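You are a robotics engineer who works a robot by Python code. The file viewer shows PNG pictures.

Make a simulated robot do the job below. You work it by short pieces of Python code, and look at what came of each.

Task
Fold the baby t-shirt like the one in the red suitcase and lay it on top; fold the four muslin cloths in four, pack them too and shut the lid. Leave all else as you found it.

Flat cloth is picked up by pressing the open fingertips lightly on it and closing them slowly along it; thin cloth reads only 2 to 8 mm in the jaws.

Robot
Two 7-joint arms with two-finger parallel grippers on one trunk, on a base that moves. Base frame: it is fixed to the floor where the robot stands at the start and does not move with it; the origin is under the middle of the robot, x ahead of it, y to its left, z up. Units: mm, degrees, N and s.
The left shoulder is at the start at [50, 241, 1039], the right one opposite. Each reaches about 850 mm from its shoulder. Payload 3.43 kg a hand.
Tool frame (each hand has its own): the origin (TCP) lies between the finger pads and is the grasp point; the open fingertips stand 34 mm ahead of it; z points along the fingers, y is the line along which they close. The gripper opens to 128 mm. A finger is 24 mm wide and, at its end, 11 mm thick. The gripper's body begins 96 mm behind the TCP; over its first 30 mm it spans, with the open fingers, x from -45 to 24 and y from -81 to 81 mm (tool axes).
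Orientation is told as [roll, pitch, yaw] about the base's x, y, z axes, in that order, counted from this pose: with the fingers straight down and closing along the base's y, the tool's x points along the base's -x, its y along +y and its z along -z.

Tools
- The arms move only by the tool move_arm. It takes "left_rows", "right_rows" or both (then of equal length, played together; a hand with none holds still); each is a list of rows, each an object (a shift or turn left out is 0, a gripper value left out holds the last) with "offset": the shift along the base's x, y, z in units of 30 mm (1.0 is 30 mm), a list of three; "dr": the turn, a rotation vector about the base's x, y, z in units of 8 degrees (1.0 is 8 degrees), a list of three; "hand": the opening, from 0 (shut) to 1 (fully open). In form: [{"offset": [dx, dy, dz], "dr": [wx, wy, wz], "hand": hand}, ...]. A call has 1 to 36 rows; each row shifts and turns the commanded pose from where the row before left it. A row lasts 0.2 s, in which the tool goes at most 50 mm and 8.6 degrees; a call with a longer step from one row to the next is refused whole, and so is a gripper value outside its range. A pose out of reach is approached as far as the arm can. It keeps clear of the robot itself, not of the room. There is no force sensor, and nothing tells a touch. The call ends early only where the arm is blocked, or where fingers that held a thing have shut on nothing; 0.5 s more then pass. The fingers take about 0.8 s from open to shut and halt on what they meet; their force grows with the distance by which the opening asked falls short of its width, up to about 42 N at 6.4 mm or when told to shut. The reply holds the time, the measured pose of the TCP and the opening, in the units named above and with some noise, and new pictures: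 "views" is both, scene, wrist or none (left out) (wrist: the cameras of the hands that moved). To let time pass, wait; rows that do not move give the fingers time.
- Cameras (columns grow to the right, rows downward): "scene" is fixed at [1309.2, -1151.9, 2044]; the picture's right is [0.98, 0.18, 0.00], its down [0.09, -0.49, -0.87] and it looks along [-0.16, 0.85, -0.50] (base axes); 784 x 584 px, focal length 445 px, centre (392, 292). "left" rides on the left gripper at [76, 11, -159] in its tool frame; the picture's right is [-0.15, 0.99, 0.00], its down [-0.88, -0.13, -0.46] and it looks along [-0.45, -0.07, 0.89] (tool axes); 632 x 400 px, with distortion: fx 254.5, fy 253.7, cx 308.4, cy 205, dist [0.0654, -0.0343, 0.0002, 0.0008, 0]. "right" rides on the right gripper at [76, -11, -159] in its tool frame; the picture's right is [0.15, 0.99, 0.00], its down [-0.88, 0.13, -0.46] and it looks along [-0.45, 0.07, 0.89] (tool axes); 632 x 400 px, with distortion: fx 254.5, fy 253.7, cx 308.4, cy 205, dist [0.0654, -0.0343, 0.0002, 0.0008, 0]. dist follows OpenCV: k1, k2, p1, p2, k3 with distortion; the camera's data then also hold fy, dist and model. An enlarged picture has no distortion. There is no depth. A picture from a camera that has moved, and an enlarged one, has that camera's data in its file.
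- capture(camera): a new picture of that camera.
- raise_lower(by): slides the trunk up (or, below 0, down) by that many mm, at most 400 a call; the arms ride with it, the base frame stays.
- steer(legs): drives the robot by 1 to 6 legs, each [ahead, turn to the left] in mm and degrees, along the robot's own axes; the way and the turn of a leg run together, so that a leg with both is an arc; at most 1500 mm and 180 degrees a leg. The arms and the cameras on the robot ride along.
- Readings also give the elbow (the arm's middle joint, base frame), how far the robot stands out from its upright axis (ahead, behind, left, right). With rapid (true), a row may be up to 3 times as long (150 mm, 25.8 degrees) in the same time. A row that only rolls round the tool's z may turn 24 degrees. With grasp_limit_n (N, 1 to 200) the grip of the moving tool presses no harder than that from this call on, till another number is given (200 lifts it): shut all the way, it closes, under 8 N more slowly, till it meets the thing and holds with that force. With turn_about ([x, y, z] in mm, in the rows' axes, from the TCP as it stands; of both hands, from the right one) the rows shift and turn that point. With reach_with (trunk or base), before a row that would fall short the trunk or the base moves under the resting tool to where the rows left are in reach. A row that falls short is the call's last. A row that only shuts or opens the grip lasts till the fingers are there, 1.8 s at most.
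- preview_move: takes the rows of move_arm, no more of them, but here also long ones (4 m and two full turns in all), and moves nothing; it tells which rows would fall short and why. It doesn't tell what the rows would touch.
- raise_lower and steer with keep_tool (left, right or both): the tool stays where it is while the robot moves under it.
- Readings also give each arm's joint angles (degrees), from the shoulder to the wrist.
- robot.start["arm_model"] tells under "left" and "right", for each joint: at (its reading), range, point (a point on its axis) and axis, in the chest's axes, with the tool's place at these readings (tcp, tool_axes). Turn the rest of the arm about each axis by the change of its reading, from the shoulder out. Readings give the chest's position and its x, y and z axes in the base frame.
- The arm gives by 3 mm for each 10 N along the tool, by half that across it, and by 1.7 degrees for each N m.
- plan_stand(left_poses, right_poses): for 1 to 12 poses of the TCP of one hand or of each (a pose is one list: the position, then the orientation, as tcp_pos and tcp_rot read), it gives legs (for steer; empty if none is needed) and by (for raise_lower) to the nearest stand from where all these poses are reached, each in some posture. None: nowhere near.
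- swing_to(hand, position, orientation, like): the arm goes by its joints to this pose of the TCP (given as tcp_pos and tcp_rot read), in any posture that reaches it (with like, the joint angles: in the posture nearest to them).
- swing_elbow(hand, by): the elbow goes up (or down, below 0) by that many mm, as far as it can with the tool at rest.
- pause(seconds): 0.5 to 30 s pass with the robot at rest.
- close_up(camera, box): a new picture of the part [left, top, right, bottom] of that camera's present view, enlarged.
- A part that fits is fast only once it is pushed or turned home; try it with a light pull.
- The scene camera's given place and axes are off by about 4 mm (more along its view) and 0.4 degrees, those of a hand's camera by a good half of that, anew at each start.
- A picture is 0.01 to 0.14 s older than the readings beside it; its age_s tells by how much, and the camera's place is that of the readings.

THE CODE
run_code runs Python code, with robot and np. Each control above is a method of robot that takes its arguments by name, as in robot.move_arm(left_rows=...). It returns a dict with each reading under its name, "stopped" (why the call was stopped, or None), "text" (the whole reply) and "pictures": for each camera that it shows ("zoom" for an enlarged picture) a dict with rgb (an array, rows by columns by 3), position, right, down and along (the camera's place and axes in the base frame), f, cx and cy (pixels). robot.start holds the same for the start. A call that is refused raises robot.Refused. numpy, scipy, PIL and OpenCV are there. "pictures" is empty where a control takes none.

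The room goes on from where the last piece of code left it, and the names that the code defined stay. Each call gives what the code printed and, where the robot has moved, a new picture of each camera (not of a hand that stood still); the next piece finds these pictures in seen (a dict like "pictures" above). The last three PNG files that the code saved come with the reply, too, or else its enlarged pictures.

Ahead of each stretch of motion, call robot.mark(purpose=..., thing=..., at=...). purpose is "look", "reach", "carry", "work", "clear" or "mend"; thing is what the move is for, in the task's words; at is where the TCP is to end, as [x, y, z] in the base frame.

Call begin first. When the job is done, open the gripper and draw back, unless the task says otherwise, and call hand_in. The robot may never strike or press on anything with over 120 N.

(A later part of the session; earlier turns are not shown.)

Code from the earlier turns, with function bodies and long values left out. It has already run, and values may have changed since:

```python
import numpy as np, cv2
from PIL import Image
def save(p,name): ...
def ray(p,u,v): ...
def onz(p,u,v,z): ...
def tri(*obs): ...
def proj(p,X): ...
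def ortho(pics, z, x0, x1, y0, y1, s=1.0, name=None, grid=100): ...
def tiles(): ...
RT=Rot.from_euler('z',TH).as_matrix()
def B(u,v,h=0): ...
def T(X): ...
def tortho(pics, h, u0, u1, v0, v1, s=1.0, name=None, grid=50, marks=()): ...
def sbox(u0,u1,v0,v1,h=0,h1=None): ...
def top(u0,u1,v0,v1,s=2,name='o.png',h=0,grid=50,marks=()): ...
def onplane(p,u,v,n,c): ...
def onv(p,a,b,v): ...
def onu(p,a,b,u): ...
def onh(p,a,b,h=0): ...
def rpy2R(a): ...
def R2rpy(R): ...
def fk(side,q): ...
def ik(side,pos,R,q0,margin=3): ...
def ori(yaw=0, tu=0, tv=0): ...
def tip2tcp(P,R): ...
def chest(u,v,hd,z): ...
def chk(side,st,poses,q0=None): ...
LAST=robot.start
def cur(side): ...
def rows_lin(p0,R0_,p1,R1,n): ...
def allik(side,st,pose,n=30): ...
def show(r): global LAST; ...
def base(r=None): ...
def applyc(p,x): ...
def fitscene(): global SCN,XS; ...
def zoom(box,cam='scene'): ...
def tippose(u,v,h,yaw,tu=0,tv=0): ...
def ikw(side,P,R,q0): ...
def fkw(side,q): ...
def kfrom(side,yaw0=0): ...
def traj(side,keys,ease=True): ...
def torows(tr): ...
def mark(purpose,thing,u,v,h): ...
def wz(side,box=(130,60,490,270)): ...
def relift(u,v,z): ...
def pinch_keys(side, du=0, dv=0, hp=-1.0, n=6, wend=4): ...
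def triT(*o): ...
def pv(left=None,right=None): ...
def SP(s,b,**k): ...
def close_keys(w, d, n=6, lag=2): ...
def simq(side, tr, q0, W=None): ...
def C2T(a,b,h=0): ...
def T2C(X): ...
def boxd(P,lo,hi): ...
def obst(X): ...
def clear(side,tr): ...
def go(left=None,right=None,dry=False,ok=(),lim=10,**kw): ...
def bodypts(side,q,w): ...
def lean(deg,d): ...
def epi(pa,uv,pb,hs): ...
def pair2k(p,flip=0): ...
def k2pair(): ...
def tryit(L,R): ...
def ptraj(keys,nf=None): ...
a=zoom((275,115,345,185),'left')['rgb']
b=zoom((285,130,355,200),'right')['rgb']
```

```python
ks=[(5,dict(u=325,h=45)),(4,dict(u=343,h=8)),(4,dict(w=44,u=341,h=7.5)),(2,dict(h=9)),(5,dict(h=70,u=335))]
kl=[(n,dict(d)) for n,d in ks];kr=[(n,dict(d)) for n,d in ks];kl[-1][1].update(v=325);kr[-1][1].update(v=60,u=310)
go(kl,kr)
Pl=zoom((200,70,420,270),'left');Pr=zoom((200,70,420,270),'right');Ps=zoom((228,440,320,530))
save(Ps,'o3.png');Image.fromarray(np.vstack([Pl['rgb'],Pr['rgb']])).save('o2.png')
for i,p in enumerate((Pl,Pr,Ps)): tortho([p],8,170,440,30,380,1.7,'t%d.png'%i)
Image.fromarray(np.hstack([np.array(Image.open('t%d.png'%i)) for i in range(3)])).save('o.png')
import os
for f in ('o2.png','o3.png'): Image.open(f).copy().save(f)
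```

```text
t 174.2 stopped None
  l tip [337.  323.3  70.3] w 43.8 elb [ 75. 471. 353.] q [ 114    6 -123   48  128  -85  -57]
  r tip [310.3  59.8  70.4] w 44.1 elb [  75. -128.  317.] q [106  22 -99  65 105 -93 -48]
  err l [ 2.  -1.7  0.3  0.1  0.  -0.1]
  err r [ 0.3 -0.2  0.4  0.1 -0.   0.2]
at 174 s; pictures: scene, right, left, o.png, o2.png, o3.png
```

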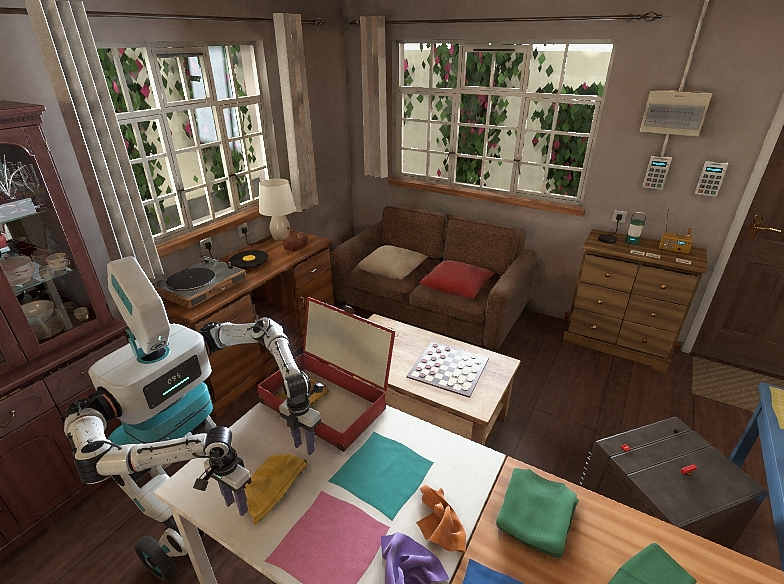

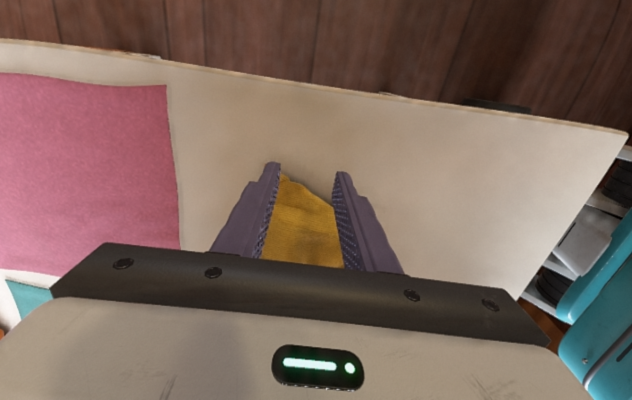

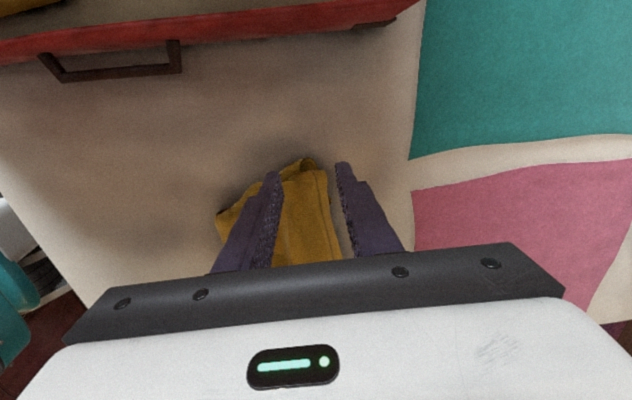

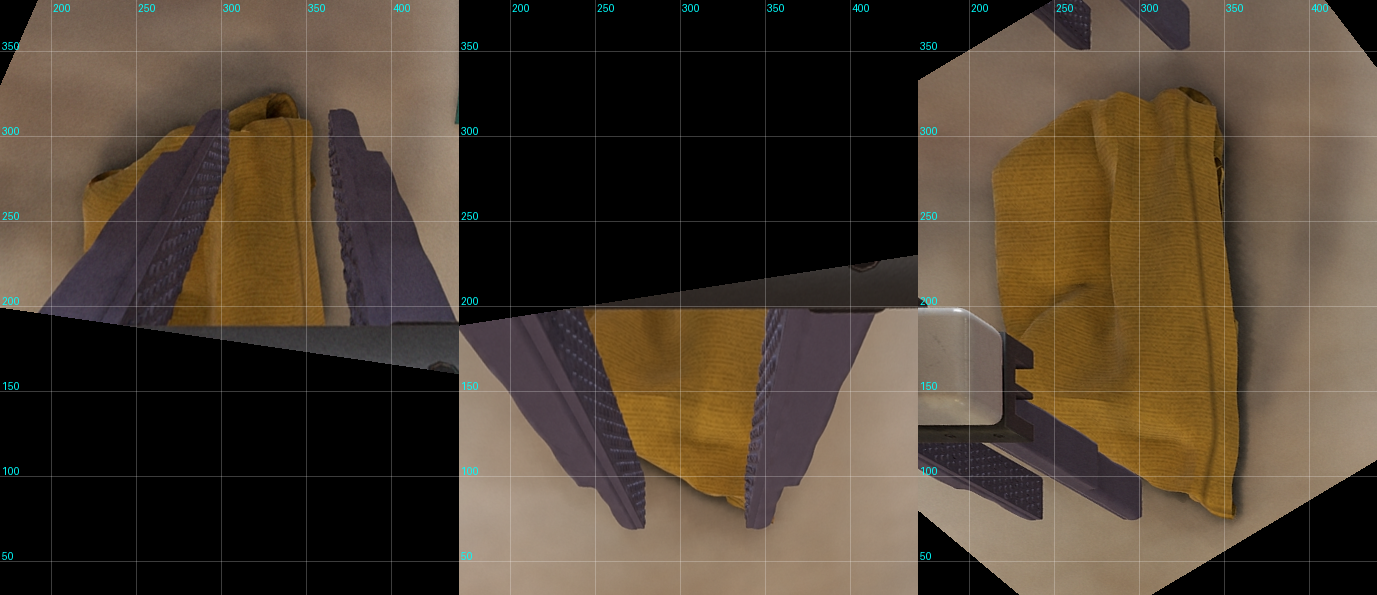

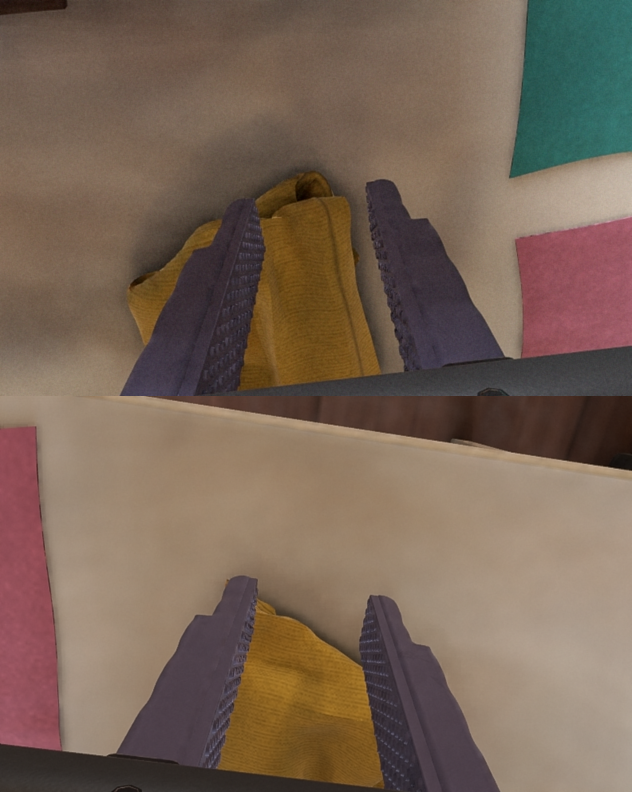

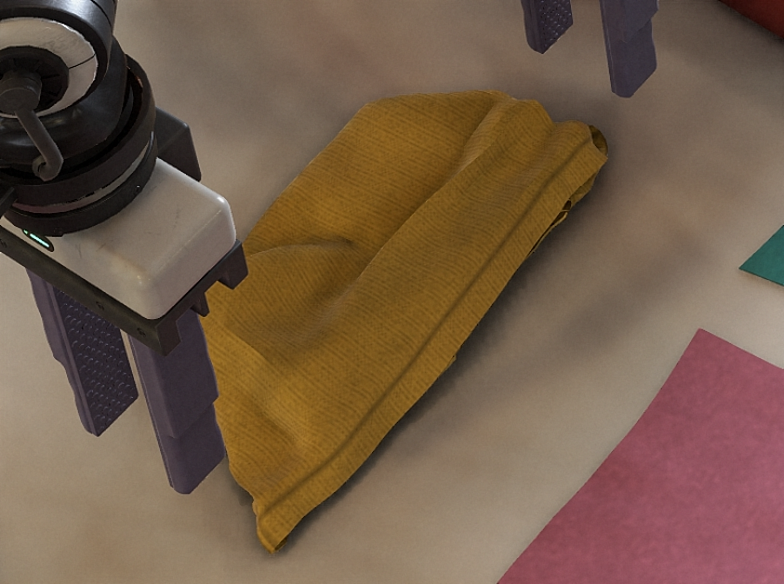

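```python
mark('mend','baby t-shirt',347,85,0)
go(right=[(4,dict(u=346,v=84,h=28,yaw=115,w=40)),(3,dict(h=6)),(2,dict(h=-0.5))])
save(zoom((240,110,380,220),'right'),'o.png')
go(right=close_keys(40,[0,0],n=6,lag=1))
save(zoom((240,110,380,220),'right'),'o2.png')
go(right=[(2,dict(h=16)),(7,dict(u=290,v=100,h=135))])
save(zoom((215,420,320,528)),'o3.png')
```

```text
t 176.1 stopped None
  l tip [336.9 323.3  70.1] w 43.8 elb [ 75. 471. 353.] q [ 114    6 -123   48  128  -85  -57]
  r tip [346.2  83.9   0.1] w 40.9 elb [ 95. -83. 276.] q [  98   14 -100   51  101  -88  -78]
  err r [ 0.2 -0.1  0.6 -0.   0.   0.1]
t 179.7 stopped None
  l tip [336.9 323.3  70.1] w 43.8 elb [ 75. 471. 353.] q [ 114    6 -123   48  128  -85  -57]
  r tip [346.2  83.1   0.1] w 3.2 elb [ 95. -83. 276.] q [  98   14 -100   51  101  -88  -78]
  err r [ 0.2 -0.9 -0.2  0.   0.   0. ]
t 182.0 stopped None
  l tip [337.  323.2  69.9] w 43.8 elb [ 75. 471. 353.] q [ 114    6 -123   48  128  -85  -57]
  r tip [290.1 100.  135.1] w 3.2 elb [  74. -101.  348.] q [ 111   17  -96   63  108 -100  -68]
  err r [0.1 0.  0.1 0.1 0.  0. ]
at 182 s; pictures: scene, right, o.png, o2.png, o3.png
```

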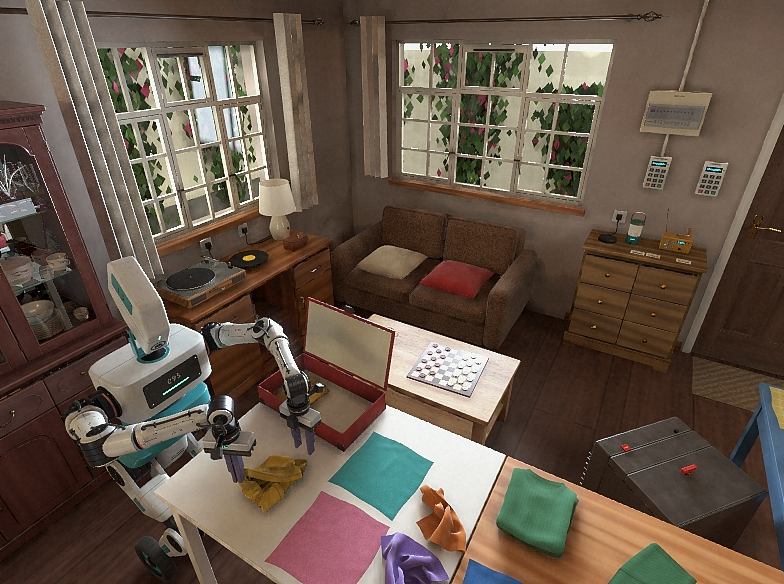

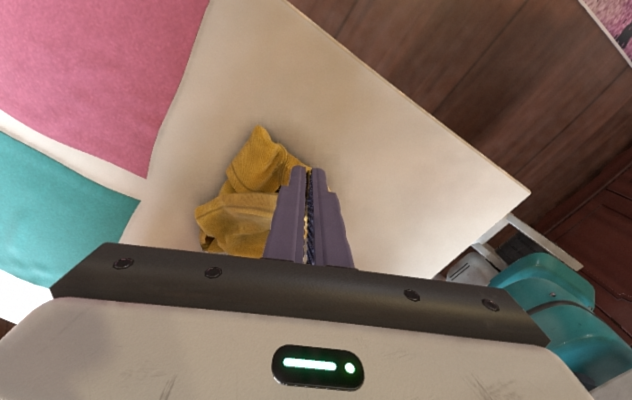

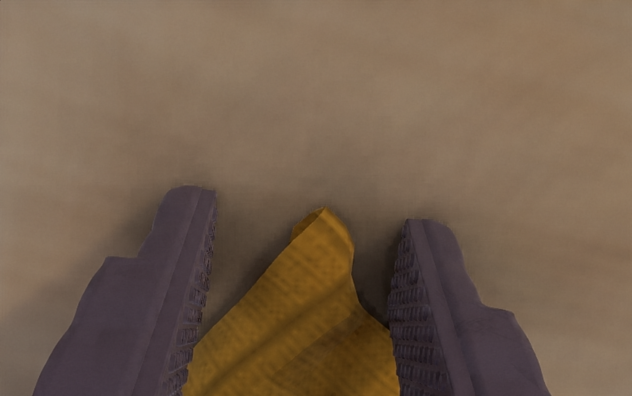

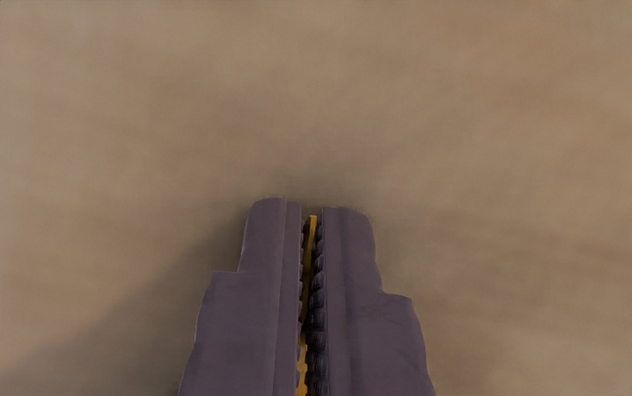

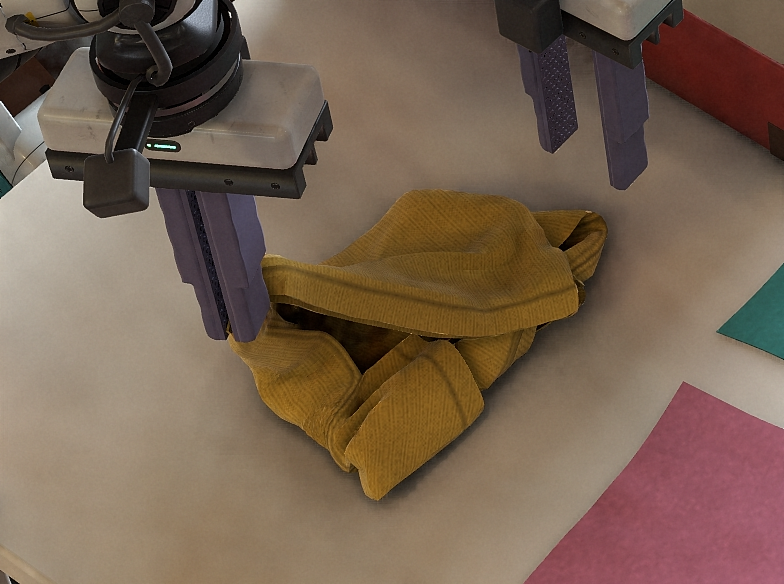

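```python
go(right=[(9,dict(u=200,v=105,h=285,yaw=100))],left=[(9,dict(u=290,v=345,h=110))])
Pl=zoom((160,100,420,290),'left');Pr=zoom((160,60,420,260),'right');Ps=zoom((175,400,315,525))
save(Ps,'o3.png');Image.fromarray(np.vstack([Pl['rgb'],Pr['rgb']])).save('o2.png')
```

```text
t 184.5 stopped None
  l tip [292.  343.9 109.9] w 43.8 elb [ 48. 520. 393.] q [ 122   16 -122   66  128  -85  -51]
  r tip [200.4 104.5 285. ] w 3.2 elb [  16. -104.  440.] q [ 132   17  -98   66  126 -110  -48]
  err l [ 2.  -1.1 -0.1  0.1  0.  -0.1]
  err r [ 0.4 -0.5  0.  -0.1  0.1 -0.2]
at 185 s; pictures: scene, right, left, o3.png, o2.png
```

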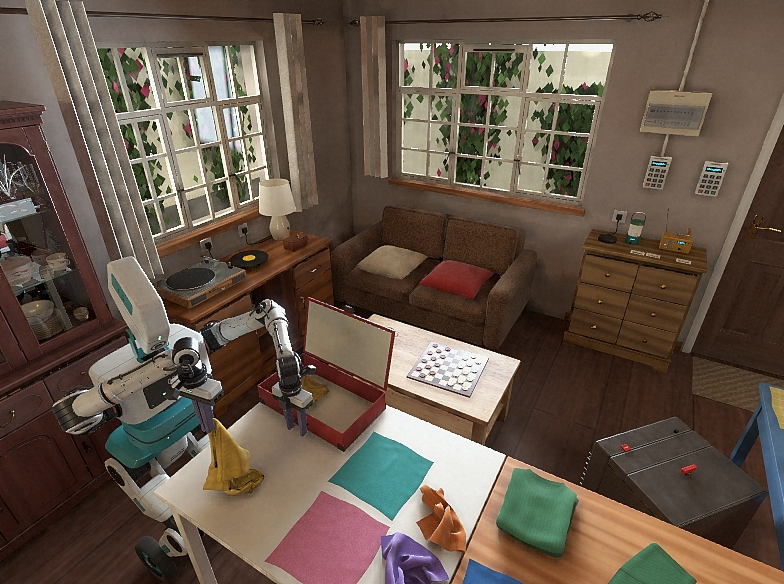

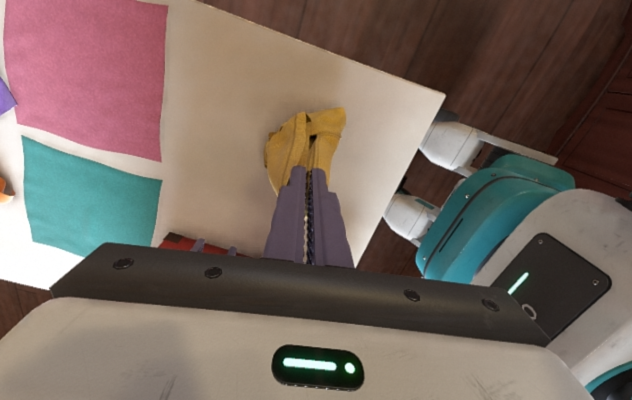

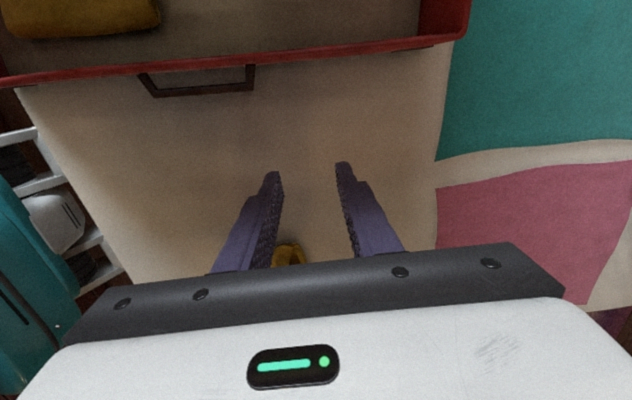

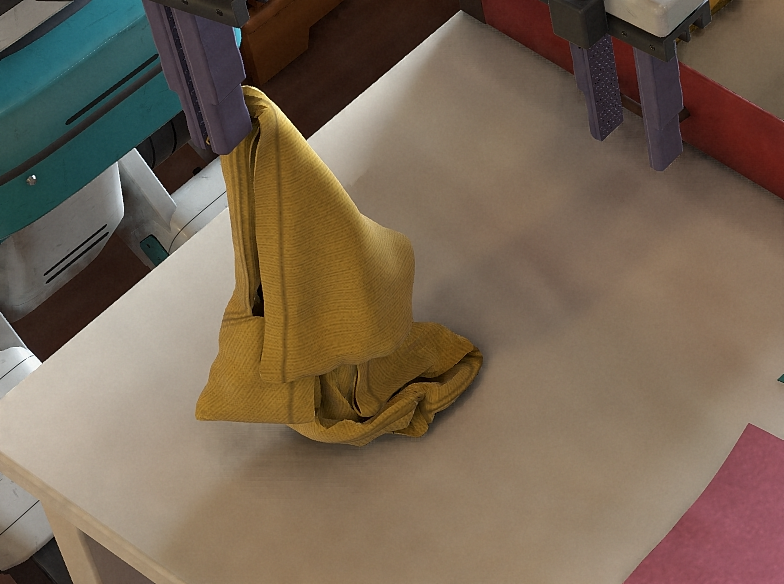

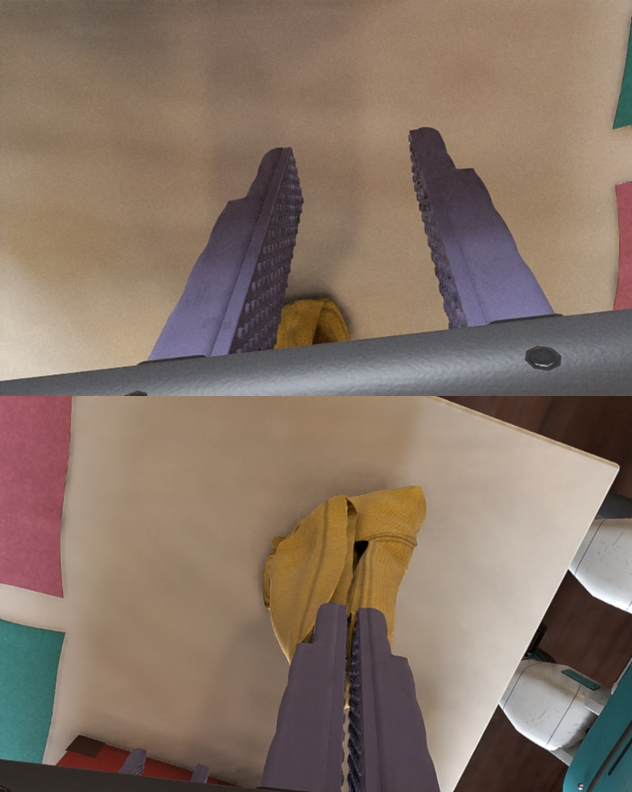

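```python
Ps=zoom((195,440,265,505));Pr=zoom((255,95,345,185),'right');save(Ps,'o.png');save(Pr,'o2.png')
Ps0=zoom((175,400,315,525));Pr0=zoom((160,60,420,260),'right')
print(triT((Ps0,262,380),(Pr0,343,100)))
```

```text
(array([217.5,  76.8, 107.6]), [0.4, 0.4])
at 185 s; pictures: o.png, o2.png
```

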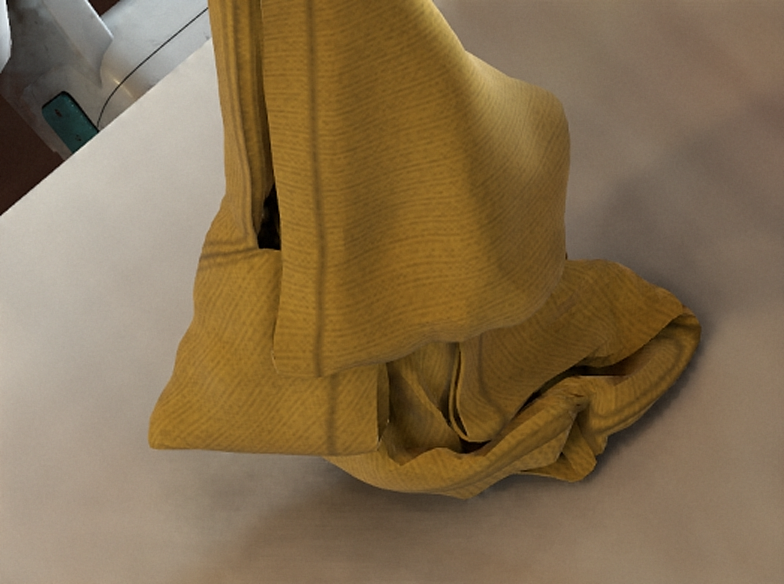

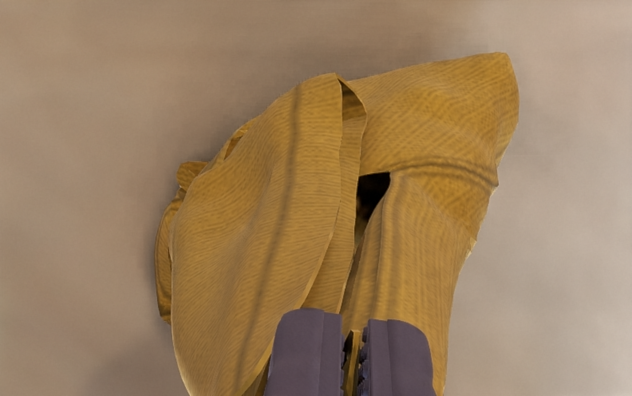

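```python
def simprint(side,keys):
    tr=traj(side,keys);res,o=clear(side,tr);print(side,res,'q',o[-1][0].round(),'elb',o[-1][1].round(),'err',round(max(x[2] for x in o),1))
for y in (215,230,245):
    Kr=[(22,dict(u=125,v=120,h=365,yaw=y))];simprint('right',Kr);print(robot.preview_move(right_rows=torows(traj('right',Kr)))['text'][:150])
```

```text
right {'wall': (377, 'finger', 1), 'handle': (375, 'finger', 0), 'lid': (567, 'body', 10), 'table': (264, 'upper', 0)} q [ 152.   13. -114.   64.  147. -112. -165.] elb [-59. -80. 507.] err 0.2
every row is in reach
right {'wall': (377, 'finger', 1), 'handle': (375, 'finger', 0), 'lid': (567, 'body', 10), 'table': (264, 'upper', 0)} q [ 146.   18.  -99.   71.  138. -112. -169.] elb [ -37. -107.  486.] err 21.0
every row is in reach
right {'wall': (377, 'finger', 1), 'handle': (375, 'finger', 0), 'lid': (566, 'body', 9), 'table': (264, 'upper', 0)} q [ 138.   22.  -84.   80.  131. -112. -169.] elb [ -11. -127.  458.] err 55.7
right hand would fall short: row 19, 20, 21, 22 (row 19: joint 6, 7 at its end (1 is at the shoulder); short by 6.0 mm and 6.0 degrees; another postur
at 185 s; pictures: scene
```

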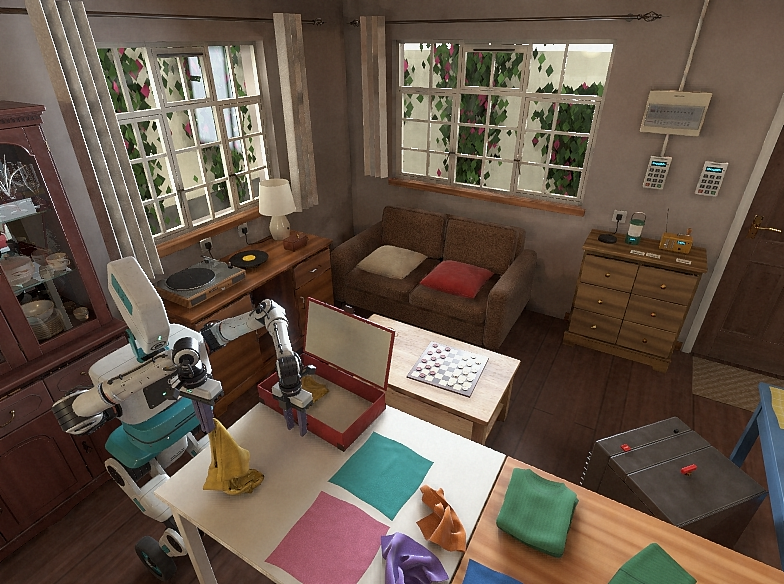

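```python
for y,tu,tv in [(240,0,15),(240,12,0),(240,12,15),(250,15,25),(240,0,-12)]:
    Kr=[(22,dict(u=125,v=120,h=365,yaw=y,tu=tu,tv=tv))];print(y,tu,tv,simq('right',traj('right',Kr),LAST['right_joint angles'])[-1][0].round(),robot.preview_move(right_rows=torows(traj('right',Kr)))['text'][:90])
```

```text
240 0 15 [ 130.   27.  -75.   77.  130. -112. -169.] every row is in reach
240 12 0 [ 141.   22.  -84.   82.  124. -112. -169.] every row is in reach
240 12 15 [ 128.   29.  -67.   84.  120. -112. -167.] every row is in reach
250 15 25 [ 114.   32.  -47.   94.  112. -112. -169.] every row is in reach
240 0 -12 [ 146.   15.  -98.   78.  135. -112. -169.] right hand would fall short: row 18, 19, 20, 21, 22 (row 18: joint 6, 7 at its end (1 is a
at 185 s; pictures: scene
```

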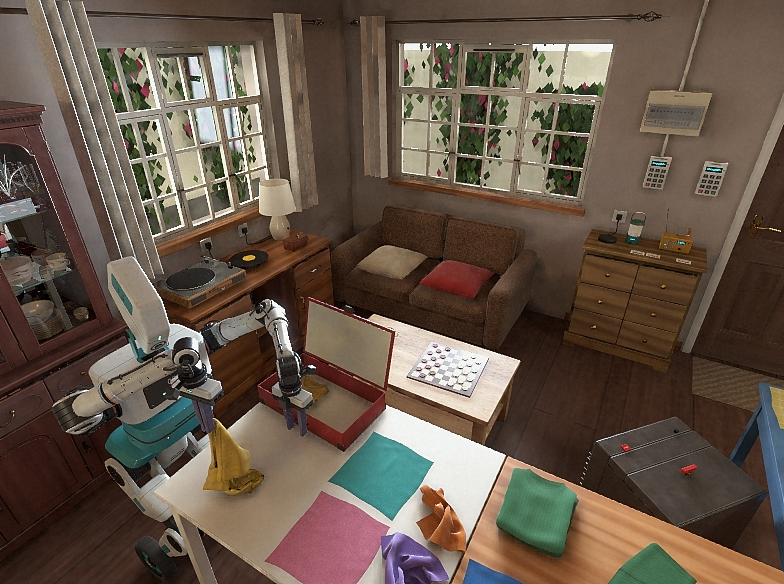

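```python
mark('mend','baby t-shirt',215,240,225)
Kr=[(22,dict(u=125,v=120,h=360,yaw=240,tu=5,tv=10))]
Kl=[(6,dict(h=150,u=285,v=330)),(16,dict(u=222,v=247,h=235,yaw=-135,tu=-36,tv=-36,w=50))]
go(Kl,Kr)
Pl=zoom((160,30,460,260),'left');Pr=zoom((180,60,440,260),'right');Ps=zoom((165,370,285,510))
save(Ps,'o3.png');save(Pl,'o2.png');save(Pr,'o.png')
```

```text
right rows 22 max step 7 mm 8.8 deg
PREVIEW: left hand would fall short: row 18, 19, 20, 21, 22 (row 18: joint 5, 6 at its end (1 is at the shoulder); short by 4.0 mm and 4.0 degrees; the last pose is in reach with the trunk moved by 50.0 mm; with reach_with the robot looks for a place from which the rows are in reach)
Traceback (most recent call last):
  File "code78", line 5, in <module>
    go(Kl,Kr)
    ~~^^^^^^^
  File "code41", line 46, in go
    return _go(**tr,dry=dry,**kw)
  File "code17", line 42, in go
    if not dry: raise RuntimeError('not in reach')
                ^^^^^^^^^^^^^^^^^^^^^^^^^^^^^^^^^^
RuntimeError: not in reach
at 185 s; pictures: scene
```

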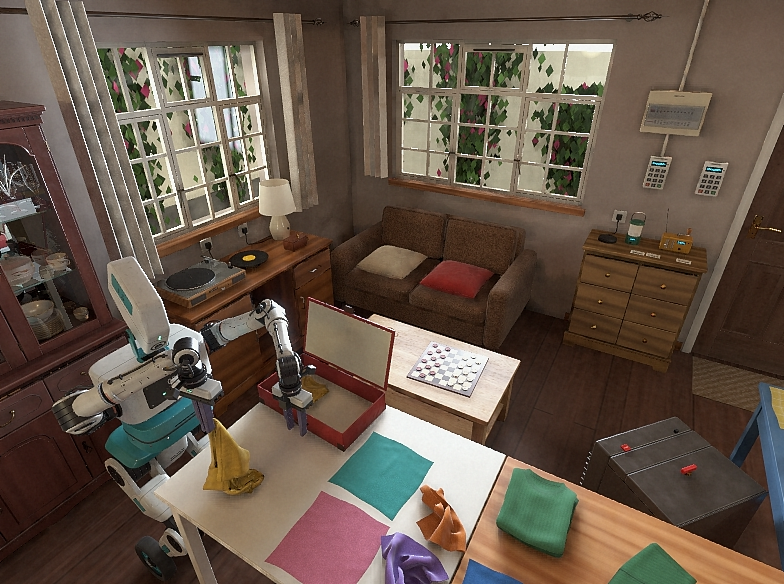

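```python
Kr=[(25,dict(u=125,v=120,h=360,yaw=240,tu=5,tv=10))]
Kl=[(8,dict(h=150,u=270,v=330)),(17,dict(u=195,v=265,h=225,yaw=-120,tu=-22,tv=-42,w=50))]
go(Kl,Kr)
Pl=zoom((160,30,460,260),'left');Pr=zoom((180,60,440,260),'right');Ps=zoom((165,370,285,510))
save(Ps,'o3.png');save(Pl,'o2.png');save(Pr,'o.png')
```

```text
t 190.9 stopped None
  l tip [196.7 263.7 225.5] w 49.9 elb [ 47. 597. 327.] q [108  31 -90  67 148 -94 -75]
  r tip [125.3 119.6 359.9] w 3.2 elb [   2. -142.  439.] q [ 133   25  -76   76  126 -115 -172]
  err l [ 1.7 -1.3  0.5  0.   0.   0.2]
  err r [ 0.3 -0.4 -0.1  0.1 -0.1  0.1]
at 192 s; pictures: scene, right, left, o3.png, o2.png, o.png
```

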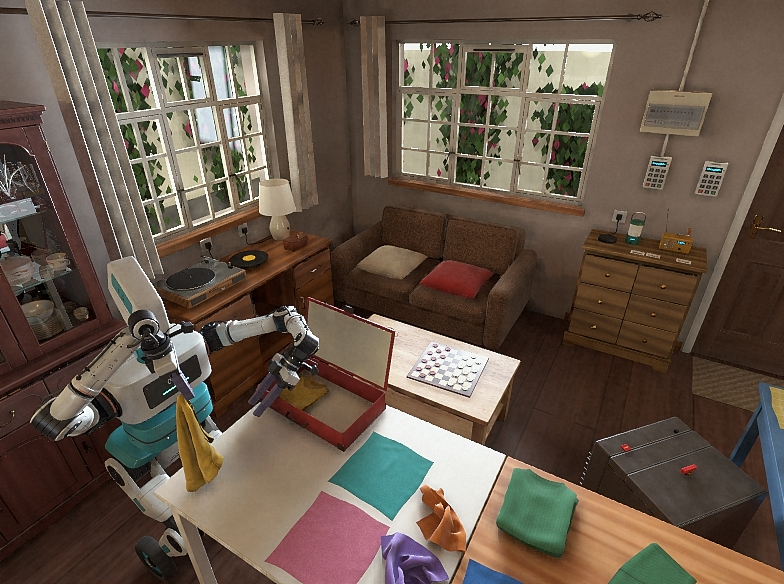

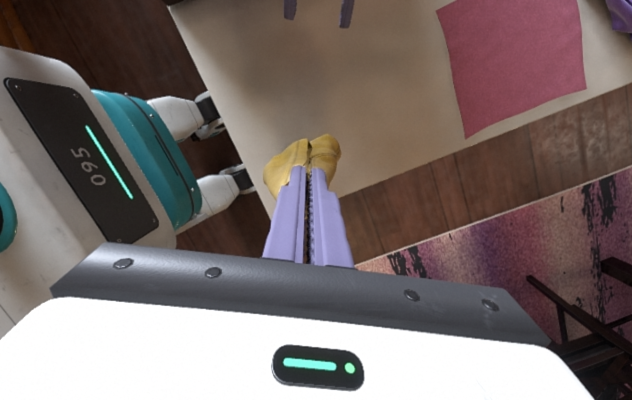

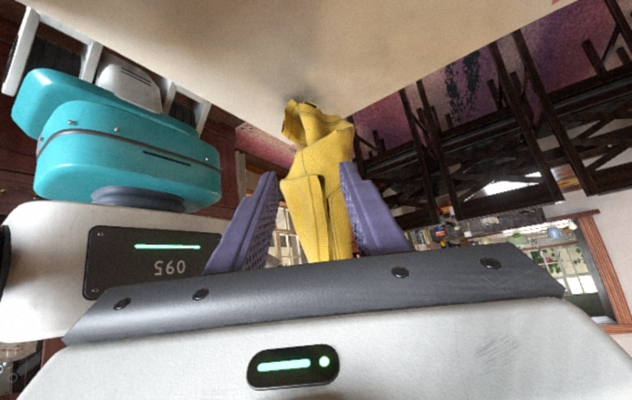

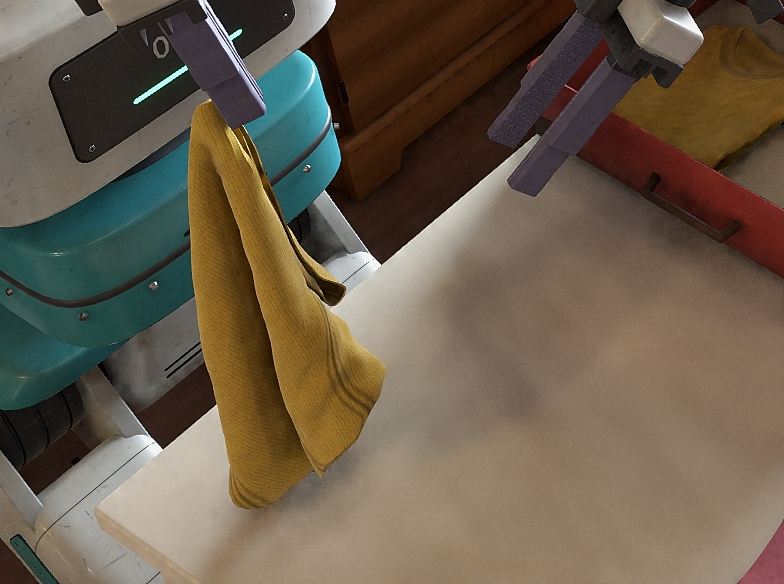

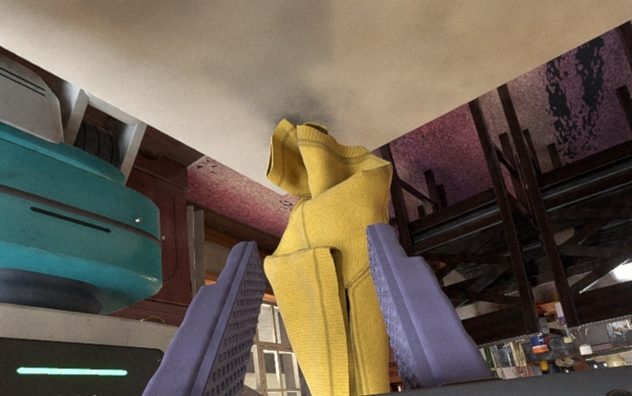

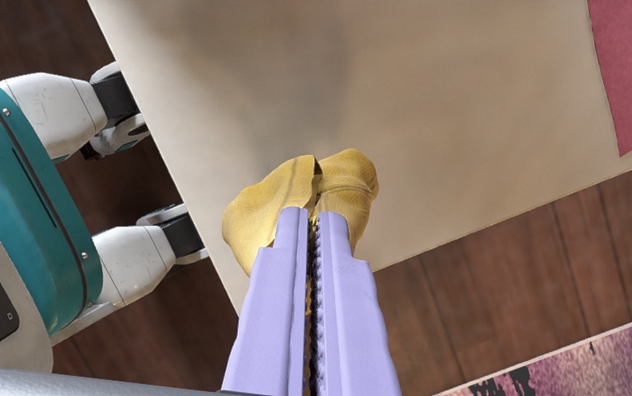

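```python
Pl2=zoom((265,130,365,230),'left');Pr2=zoom((260,120,360,190),'right');Ps2=zoom((190,415,235,465))
save(Pl2,'o.png');save(Pr2,'o2.png');save(Ps2,'o3.png')
print(triT((Pl,331,248),(Pr,313,155),(Ps,345,290)))
print('sheet far end',triT((Pl,266,258),(Pr,226,212)))
print('shoulder',triT((Pl,391,165),(Ps,385,368)))
```

```text
(array([139.7, 145.9, 169.3]), [2.2, 0.7, 2.3])
sheet far end (array([ 58.4, 127.2, 143.7]), [2.2, 2.2])
shoulder (array([191.3, 135.1, 122.1]), [9.5, 9.5])
at 192 s; pictures: o.png, o2.png, o3.png
```

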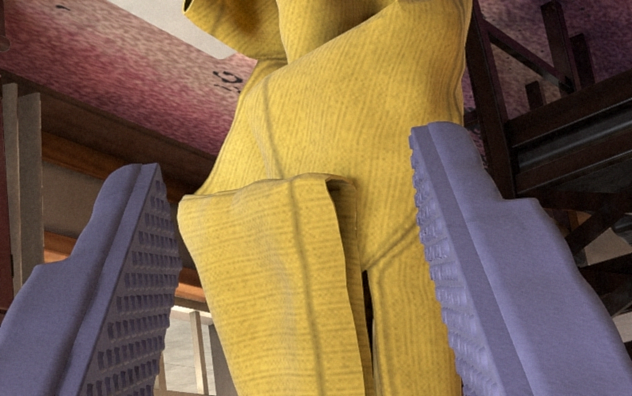

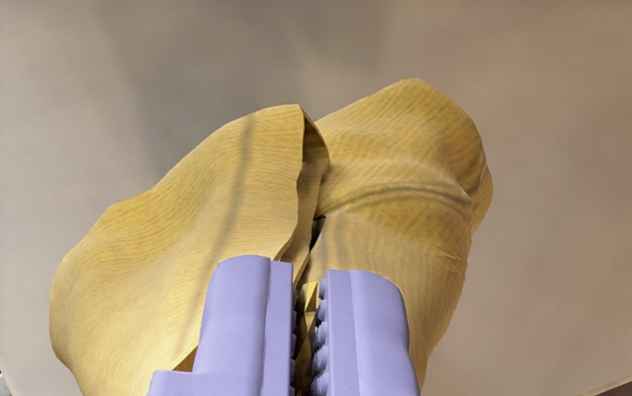

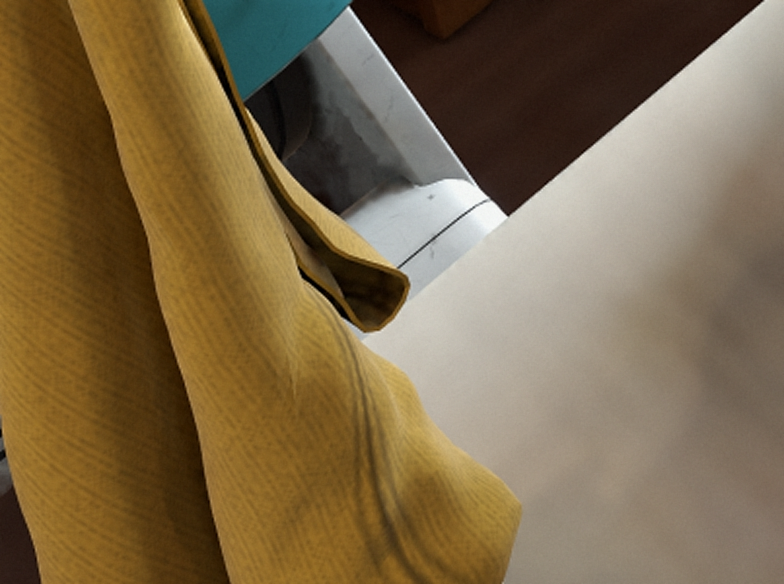

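```python
def appr(az,tilt,roll=0):
    # fingers come from azimuth az, leaning by tilt; camera on the outer side
    return dict(yaw=az-180+roll,tu=-tilt*np.cos(np.radians(az)),tv=-tilt*np.sin(np.radians(az)))
for az,tilt,roll in [(25,35,0),(35,40,-10),(40,45,-15),(45,50,-20),(45,40,-25),(50,55,-25),(35,50,-10)]:
    a=appr(az,tilt,roll);Kl=[(10,dict(u=185,v=165,h=200,w=24,**a)),(5,dict(u=122,v=145,h=180))]
    R=ori(a['yaw'],a['tu'],a['tv']);tr=traj('left',Kl)
    print(az,tilt,roll,'y',np.round(R[:,1]@RT,2).tolist(),simq('left',tr,LAST['left_joint angles'])[-1][0].round(),robot.preview_move(left_rows=torows(tr))['text'][:110])
```

```text
25 35 0 y [0.42, -0.91, 0.0] [ 120.   -1. -112.   56.  161.  -98. -102.] left hand would fall short: row 9 (row 9: joint 5, 6 at its end (1 is at the shoulder); short by 10.0 mm and 2
35 40 -10 y [0.46, -0.88, 0.11] [108.   8. -91.  63. 145. -97. -93.] every row is in reach
40 45 -15 y [0.48, -0.86, 0.18] [104.  12. -87.  67. 145. -94. -94.] every row is in reach
45 50 -20 y [0.51, -0.82, 0.26] [101.  17. -85.  71. 146. -89. -95.] every row is in reach
45 40 -25 y [0.41, -0.87, 0.27] [106.  14. -86.  73. 141. -90. -96.] every row is in reach
50 55 -25 y [0.54, -0.77, 0.35] [ 97.  21. -84.  76. 147. -84. -98.] every row is in reach
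35 50 -10 y [0.47, -0.87, 0.13] [ 109.    8. -102.   59.  161.  -96. -102.] left hand would fall short: row 9 (row 9: joint 5, 6 at its end (1 is at the shoulder); short by 6.0 mm and 1.
at 192 s; pictures: scene
```

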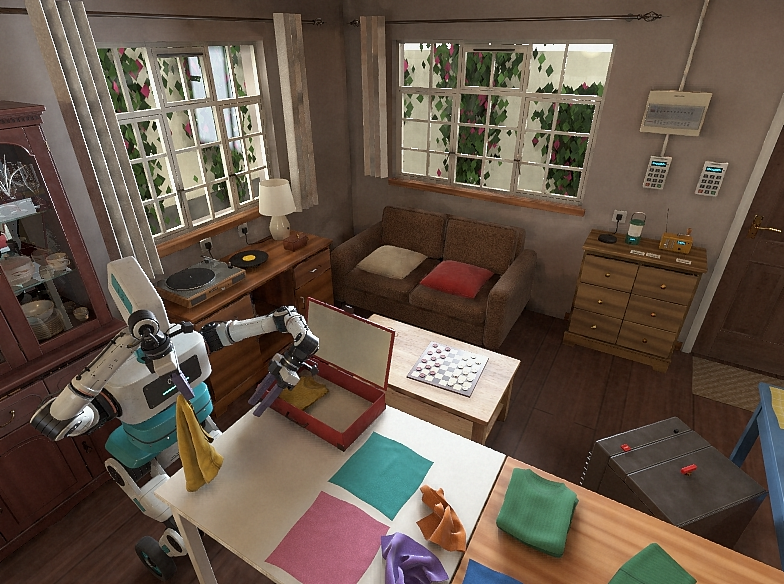

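```python
a=appr(40,45,-15)
go([(10,dict(u=165,v=153,h=192,w=26,**a))])
Pl2=zoom((245,110,385,230),'left');Pr2=zoom((250,100,380,200),'right');Ps2=zoom((190,405,245,460))
save(Pl2,'o.png');save(Pr2,'o2.png');save(Ps2,'o3.png')
```

```text
t 194.4 stopped None
  l tip [166.6 151.3 192. ] w 25.8 elb [ 90. 461. 309.] q [ 103    5  -84   48  141 -104  -99]
  r tip [125.7 119.8 360. ] w 3.2 elb [   2. -142.  439.] q [ 133   25  -76   76  126 -115 -172]
  err l [ 1.6 -1.7 -0.   0.1 -0.2 -0.2]
at 194 s; pictures: scene, left, o.png, o2.png, o3.png
```

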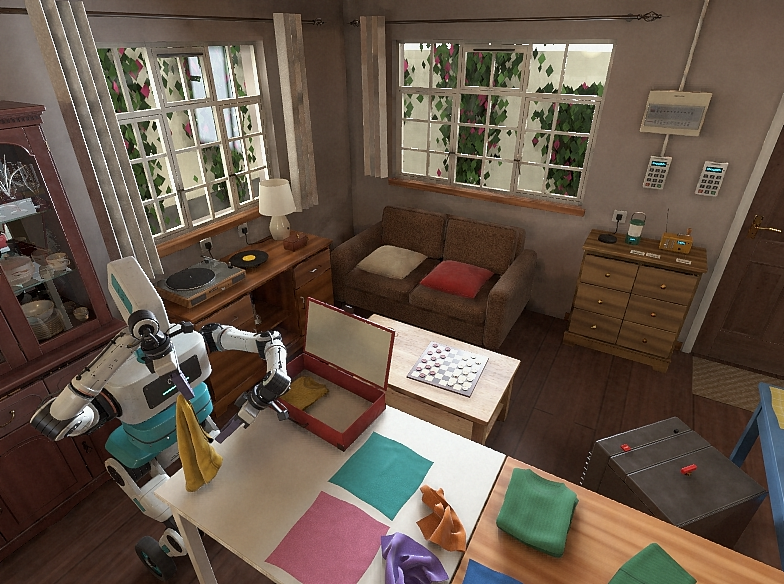

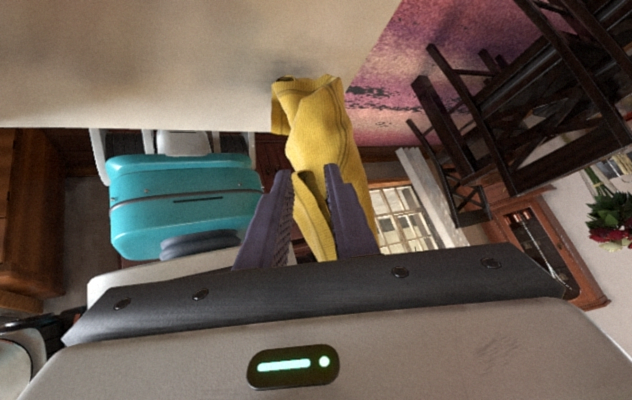

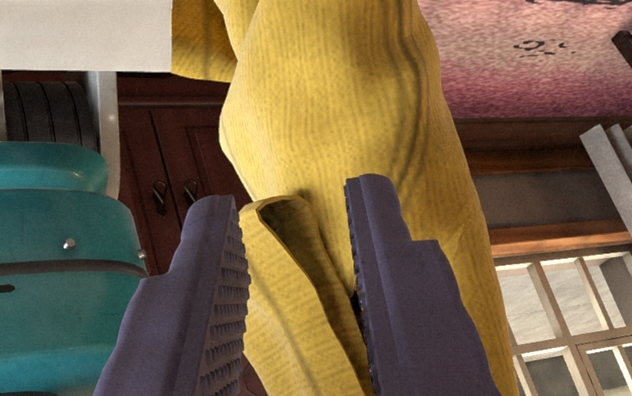

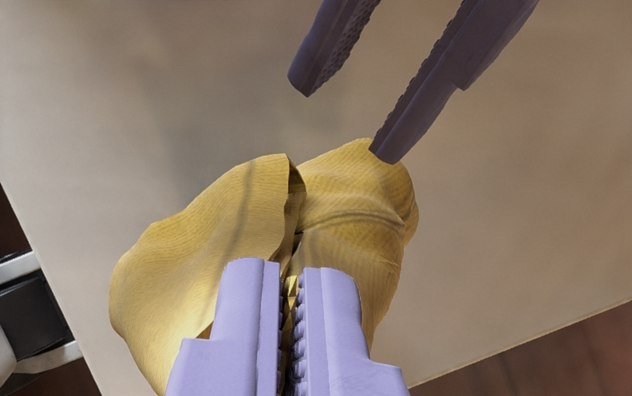

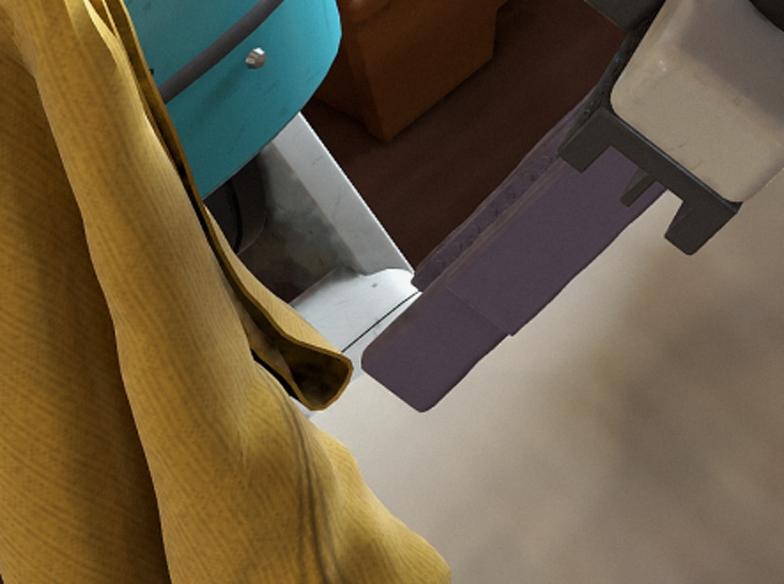

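```python
go([(6,dict(u=119,v=140,h=180)),(1,dict(du=-0.5))])
save(zoom((245,110,385,230),'left'),'o.png');save(zoom((250,100,380,200),'right'),'o2.png');save(zoom((190,405,245,460)),'o3.png')
```

```text
t 195.8 stopped None
  l tip [120.  138.7 180. ] w 25.8 elb [ 87. 495. 306.] q [102  11 -85  67 143 -94 -92]
  r tip [125.6 119.7 359.9] w 3.2 elb [   1. -141.  439.] q [ 133   25  -76   76  126 -115 -172]
  err l [ 1.5 -1.3 -0.   0.1 -0.1 -0.2]
at 197 s; pictures: scene, left, o.png, o2.png, o3.png
```

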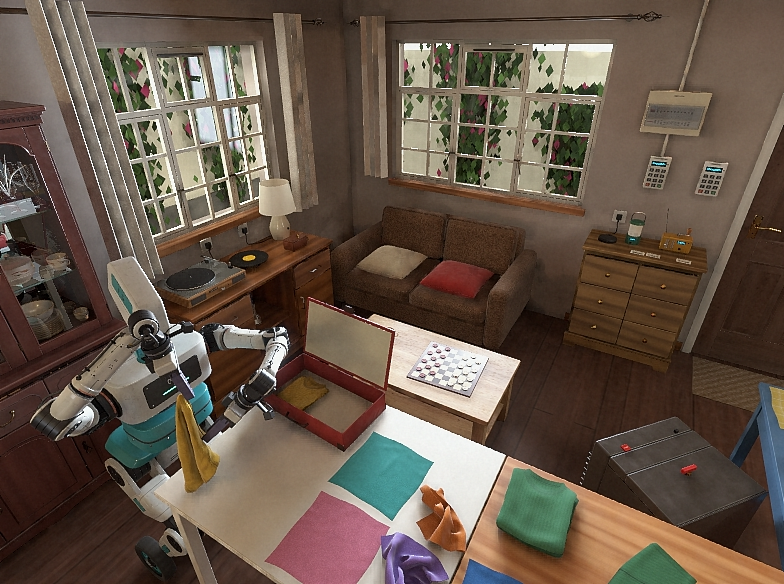

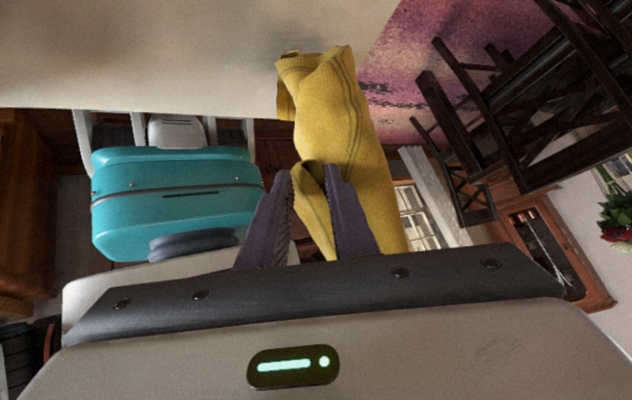

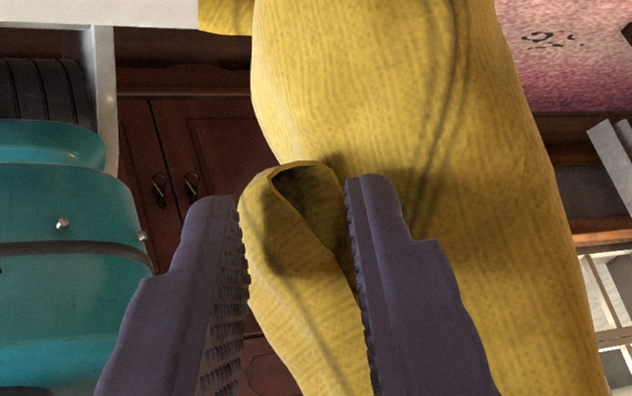

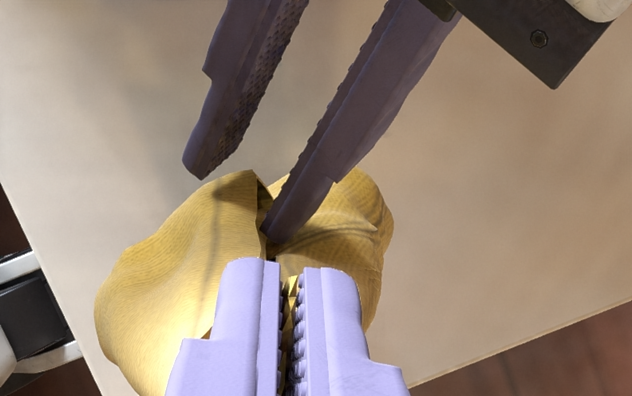

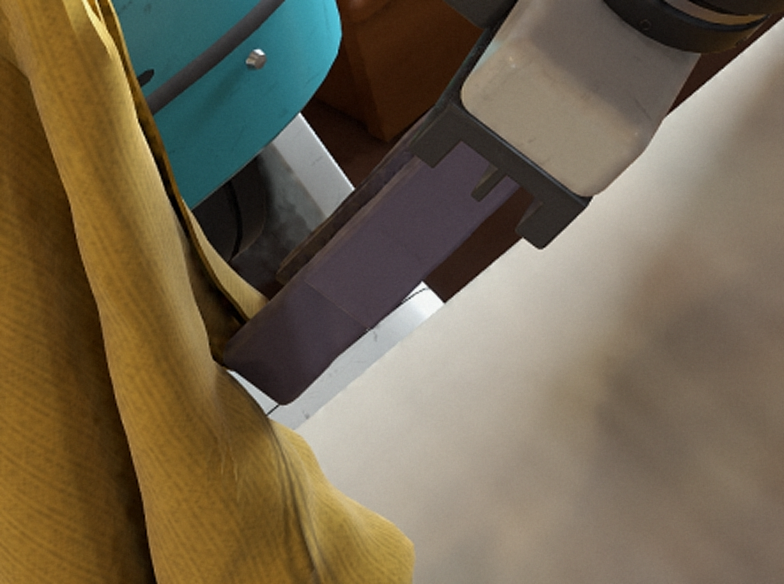

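```python
go([(3,dict(du=-11,dv=2,dh=-3)),(2,dict(w=0,du=-2,dv=-1)),(3,dict(du=-0.5))])
save(zoom((245,110,385,230),'left'),'o.png');save(zoom((250,100,380,200),'right'),'o2.png');save(zoom((190,405,245,460)),'o3.png')
```

```text
t 199.4 stopped None
  l tip [106.6 139.3 177.5] w 1.7 elb [ 86. 505. 304.] q [102  13 -84  72 143 -92 -90]
  r tip [125.6 119.7 359.9] w 3.2 elb [   1. -141.  439.] q [ 133   25  -76   76  126 -115 -172]
  err l [ 1.6 -1.7  0.5  0.2 -0.1 -0.3]
at 200 s; pictures: scene, left, o.png, o2.png, o3.png
```

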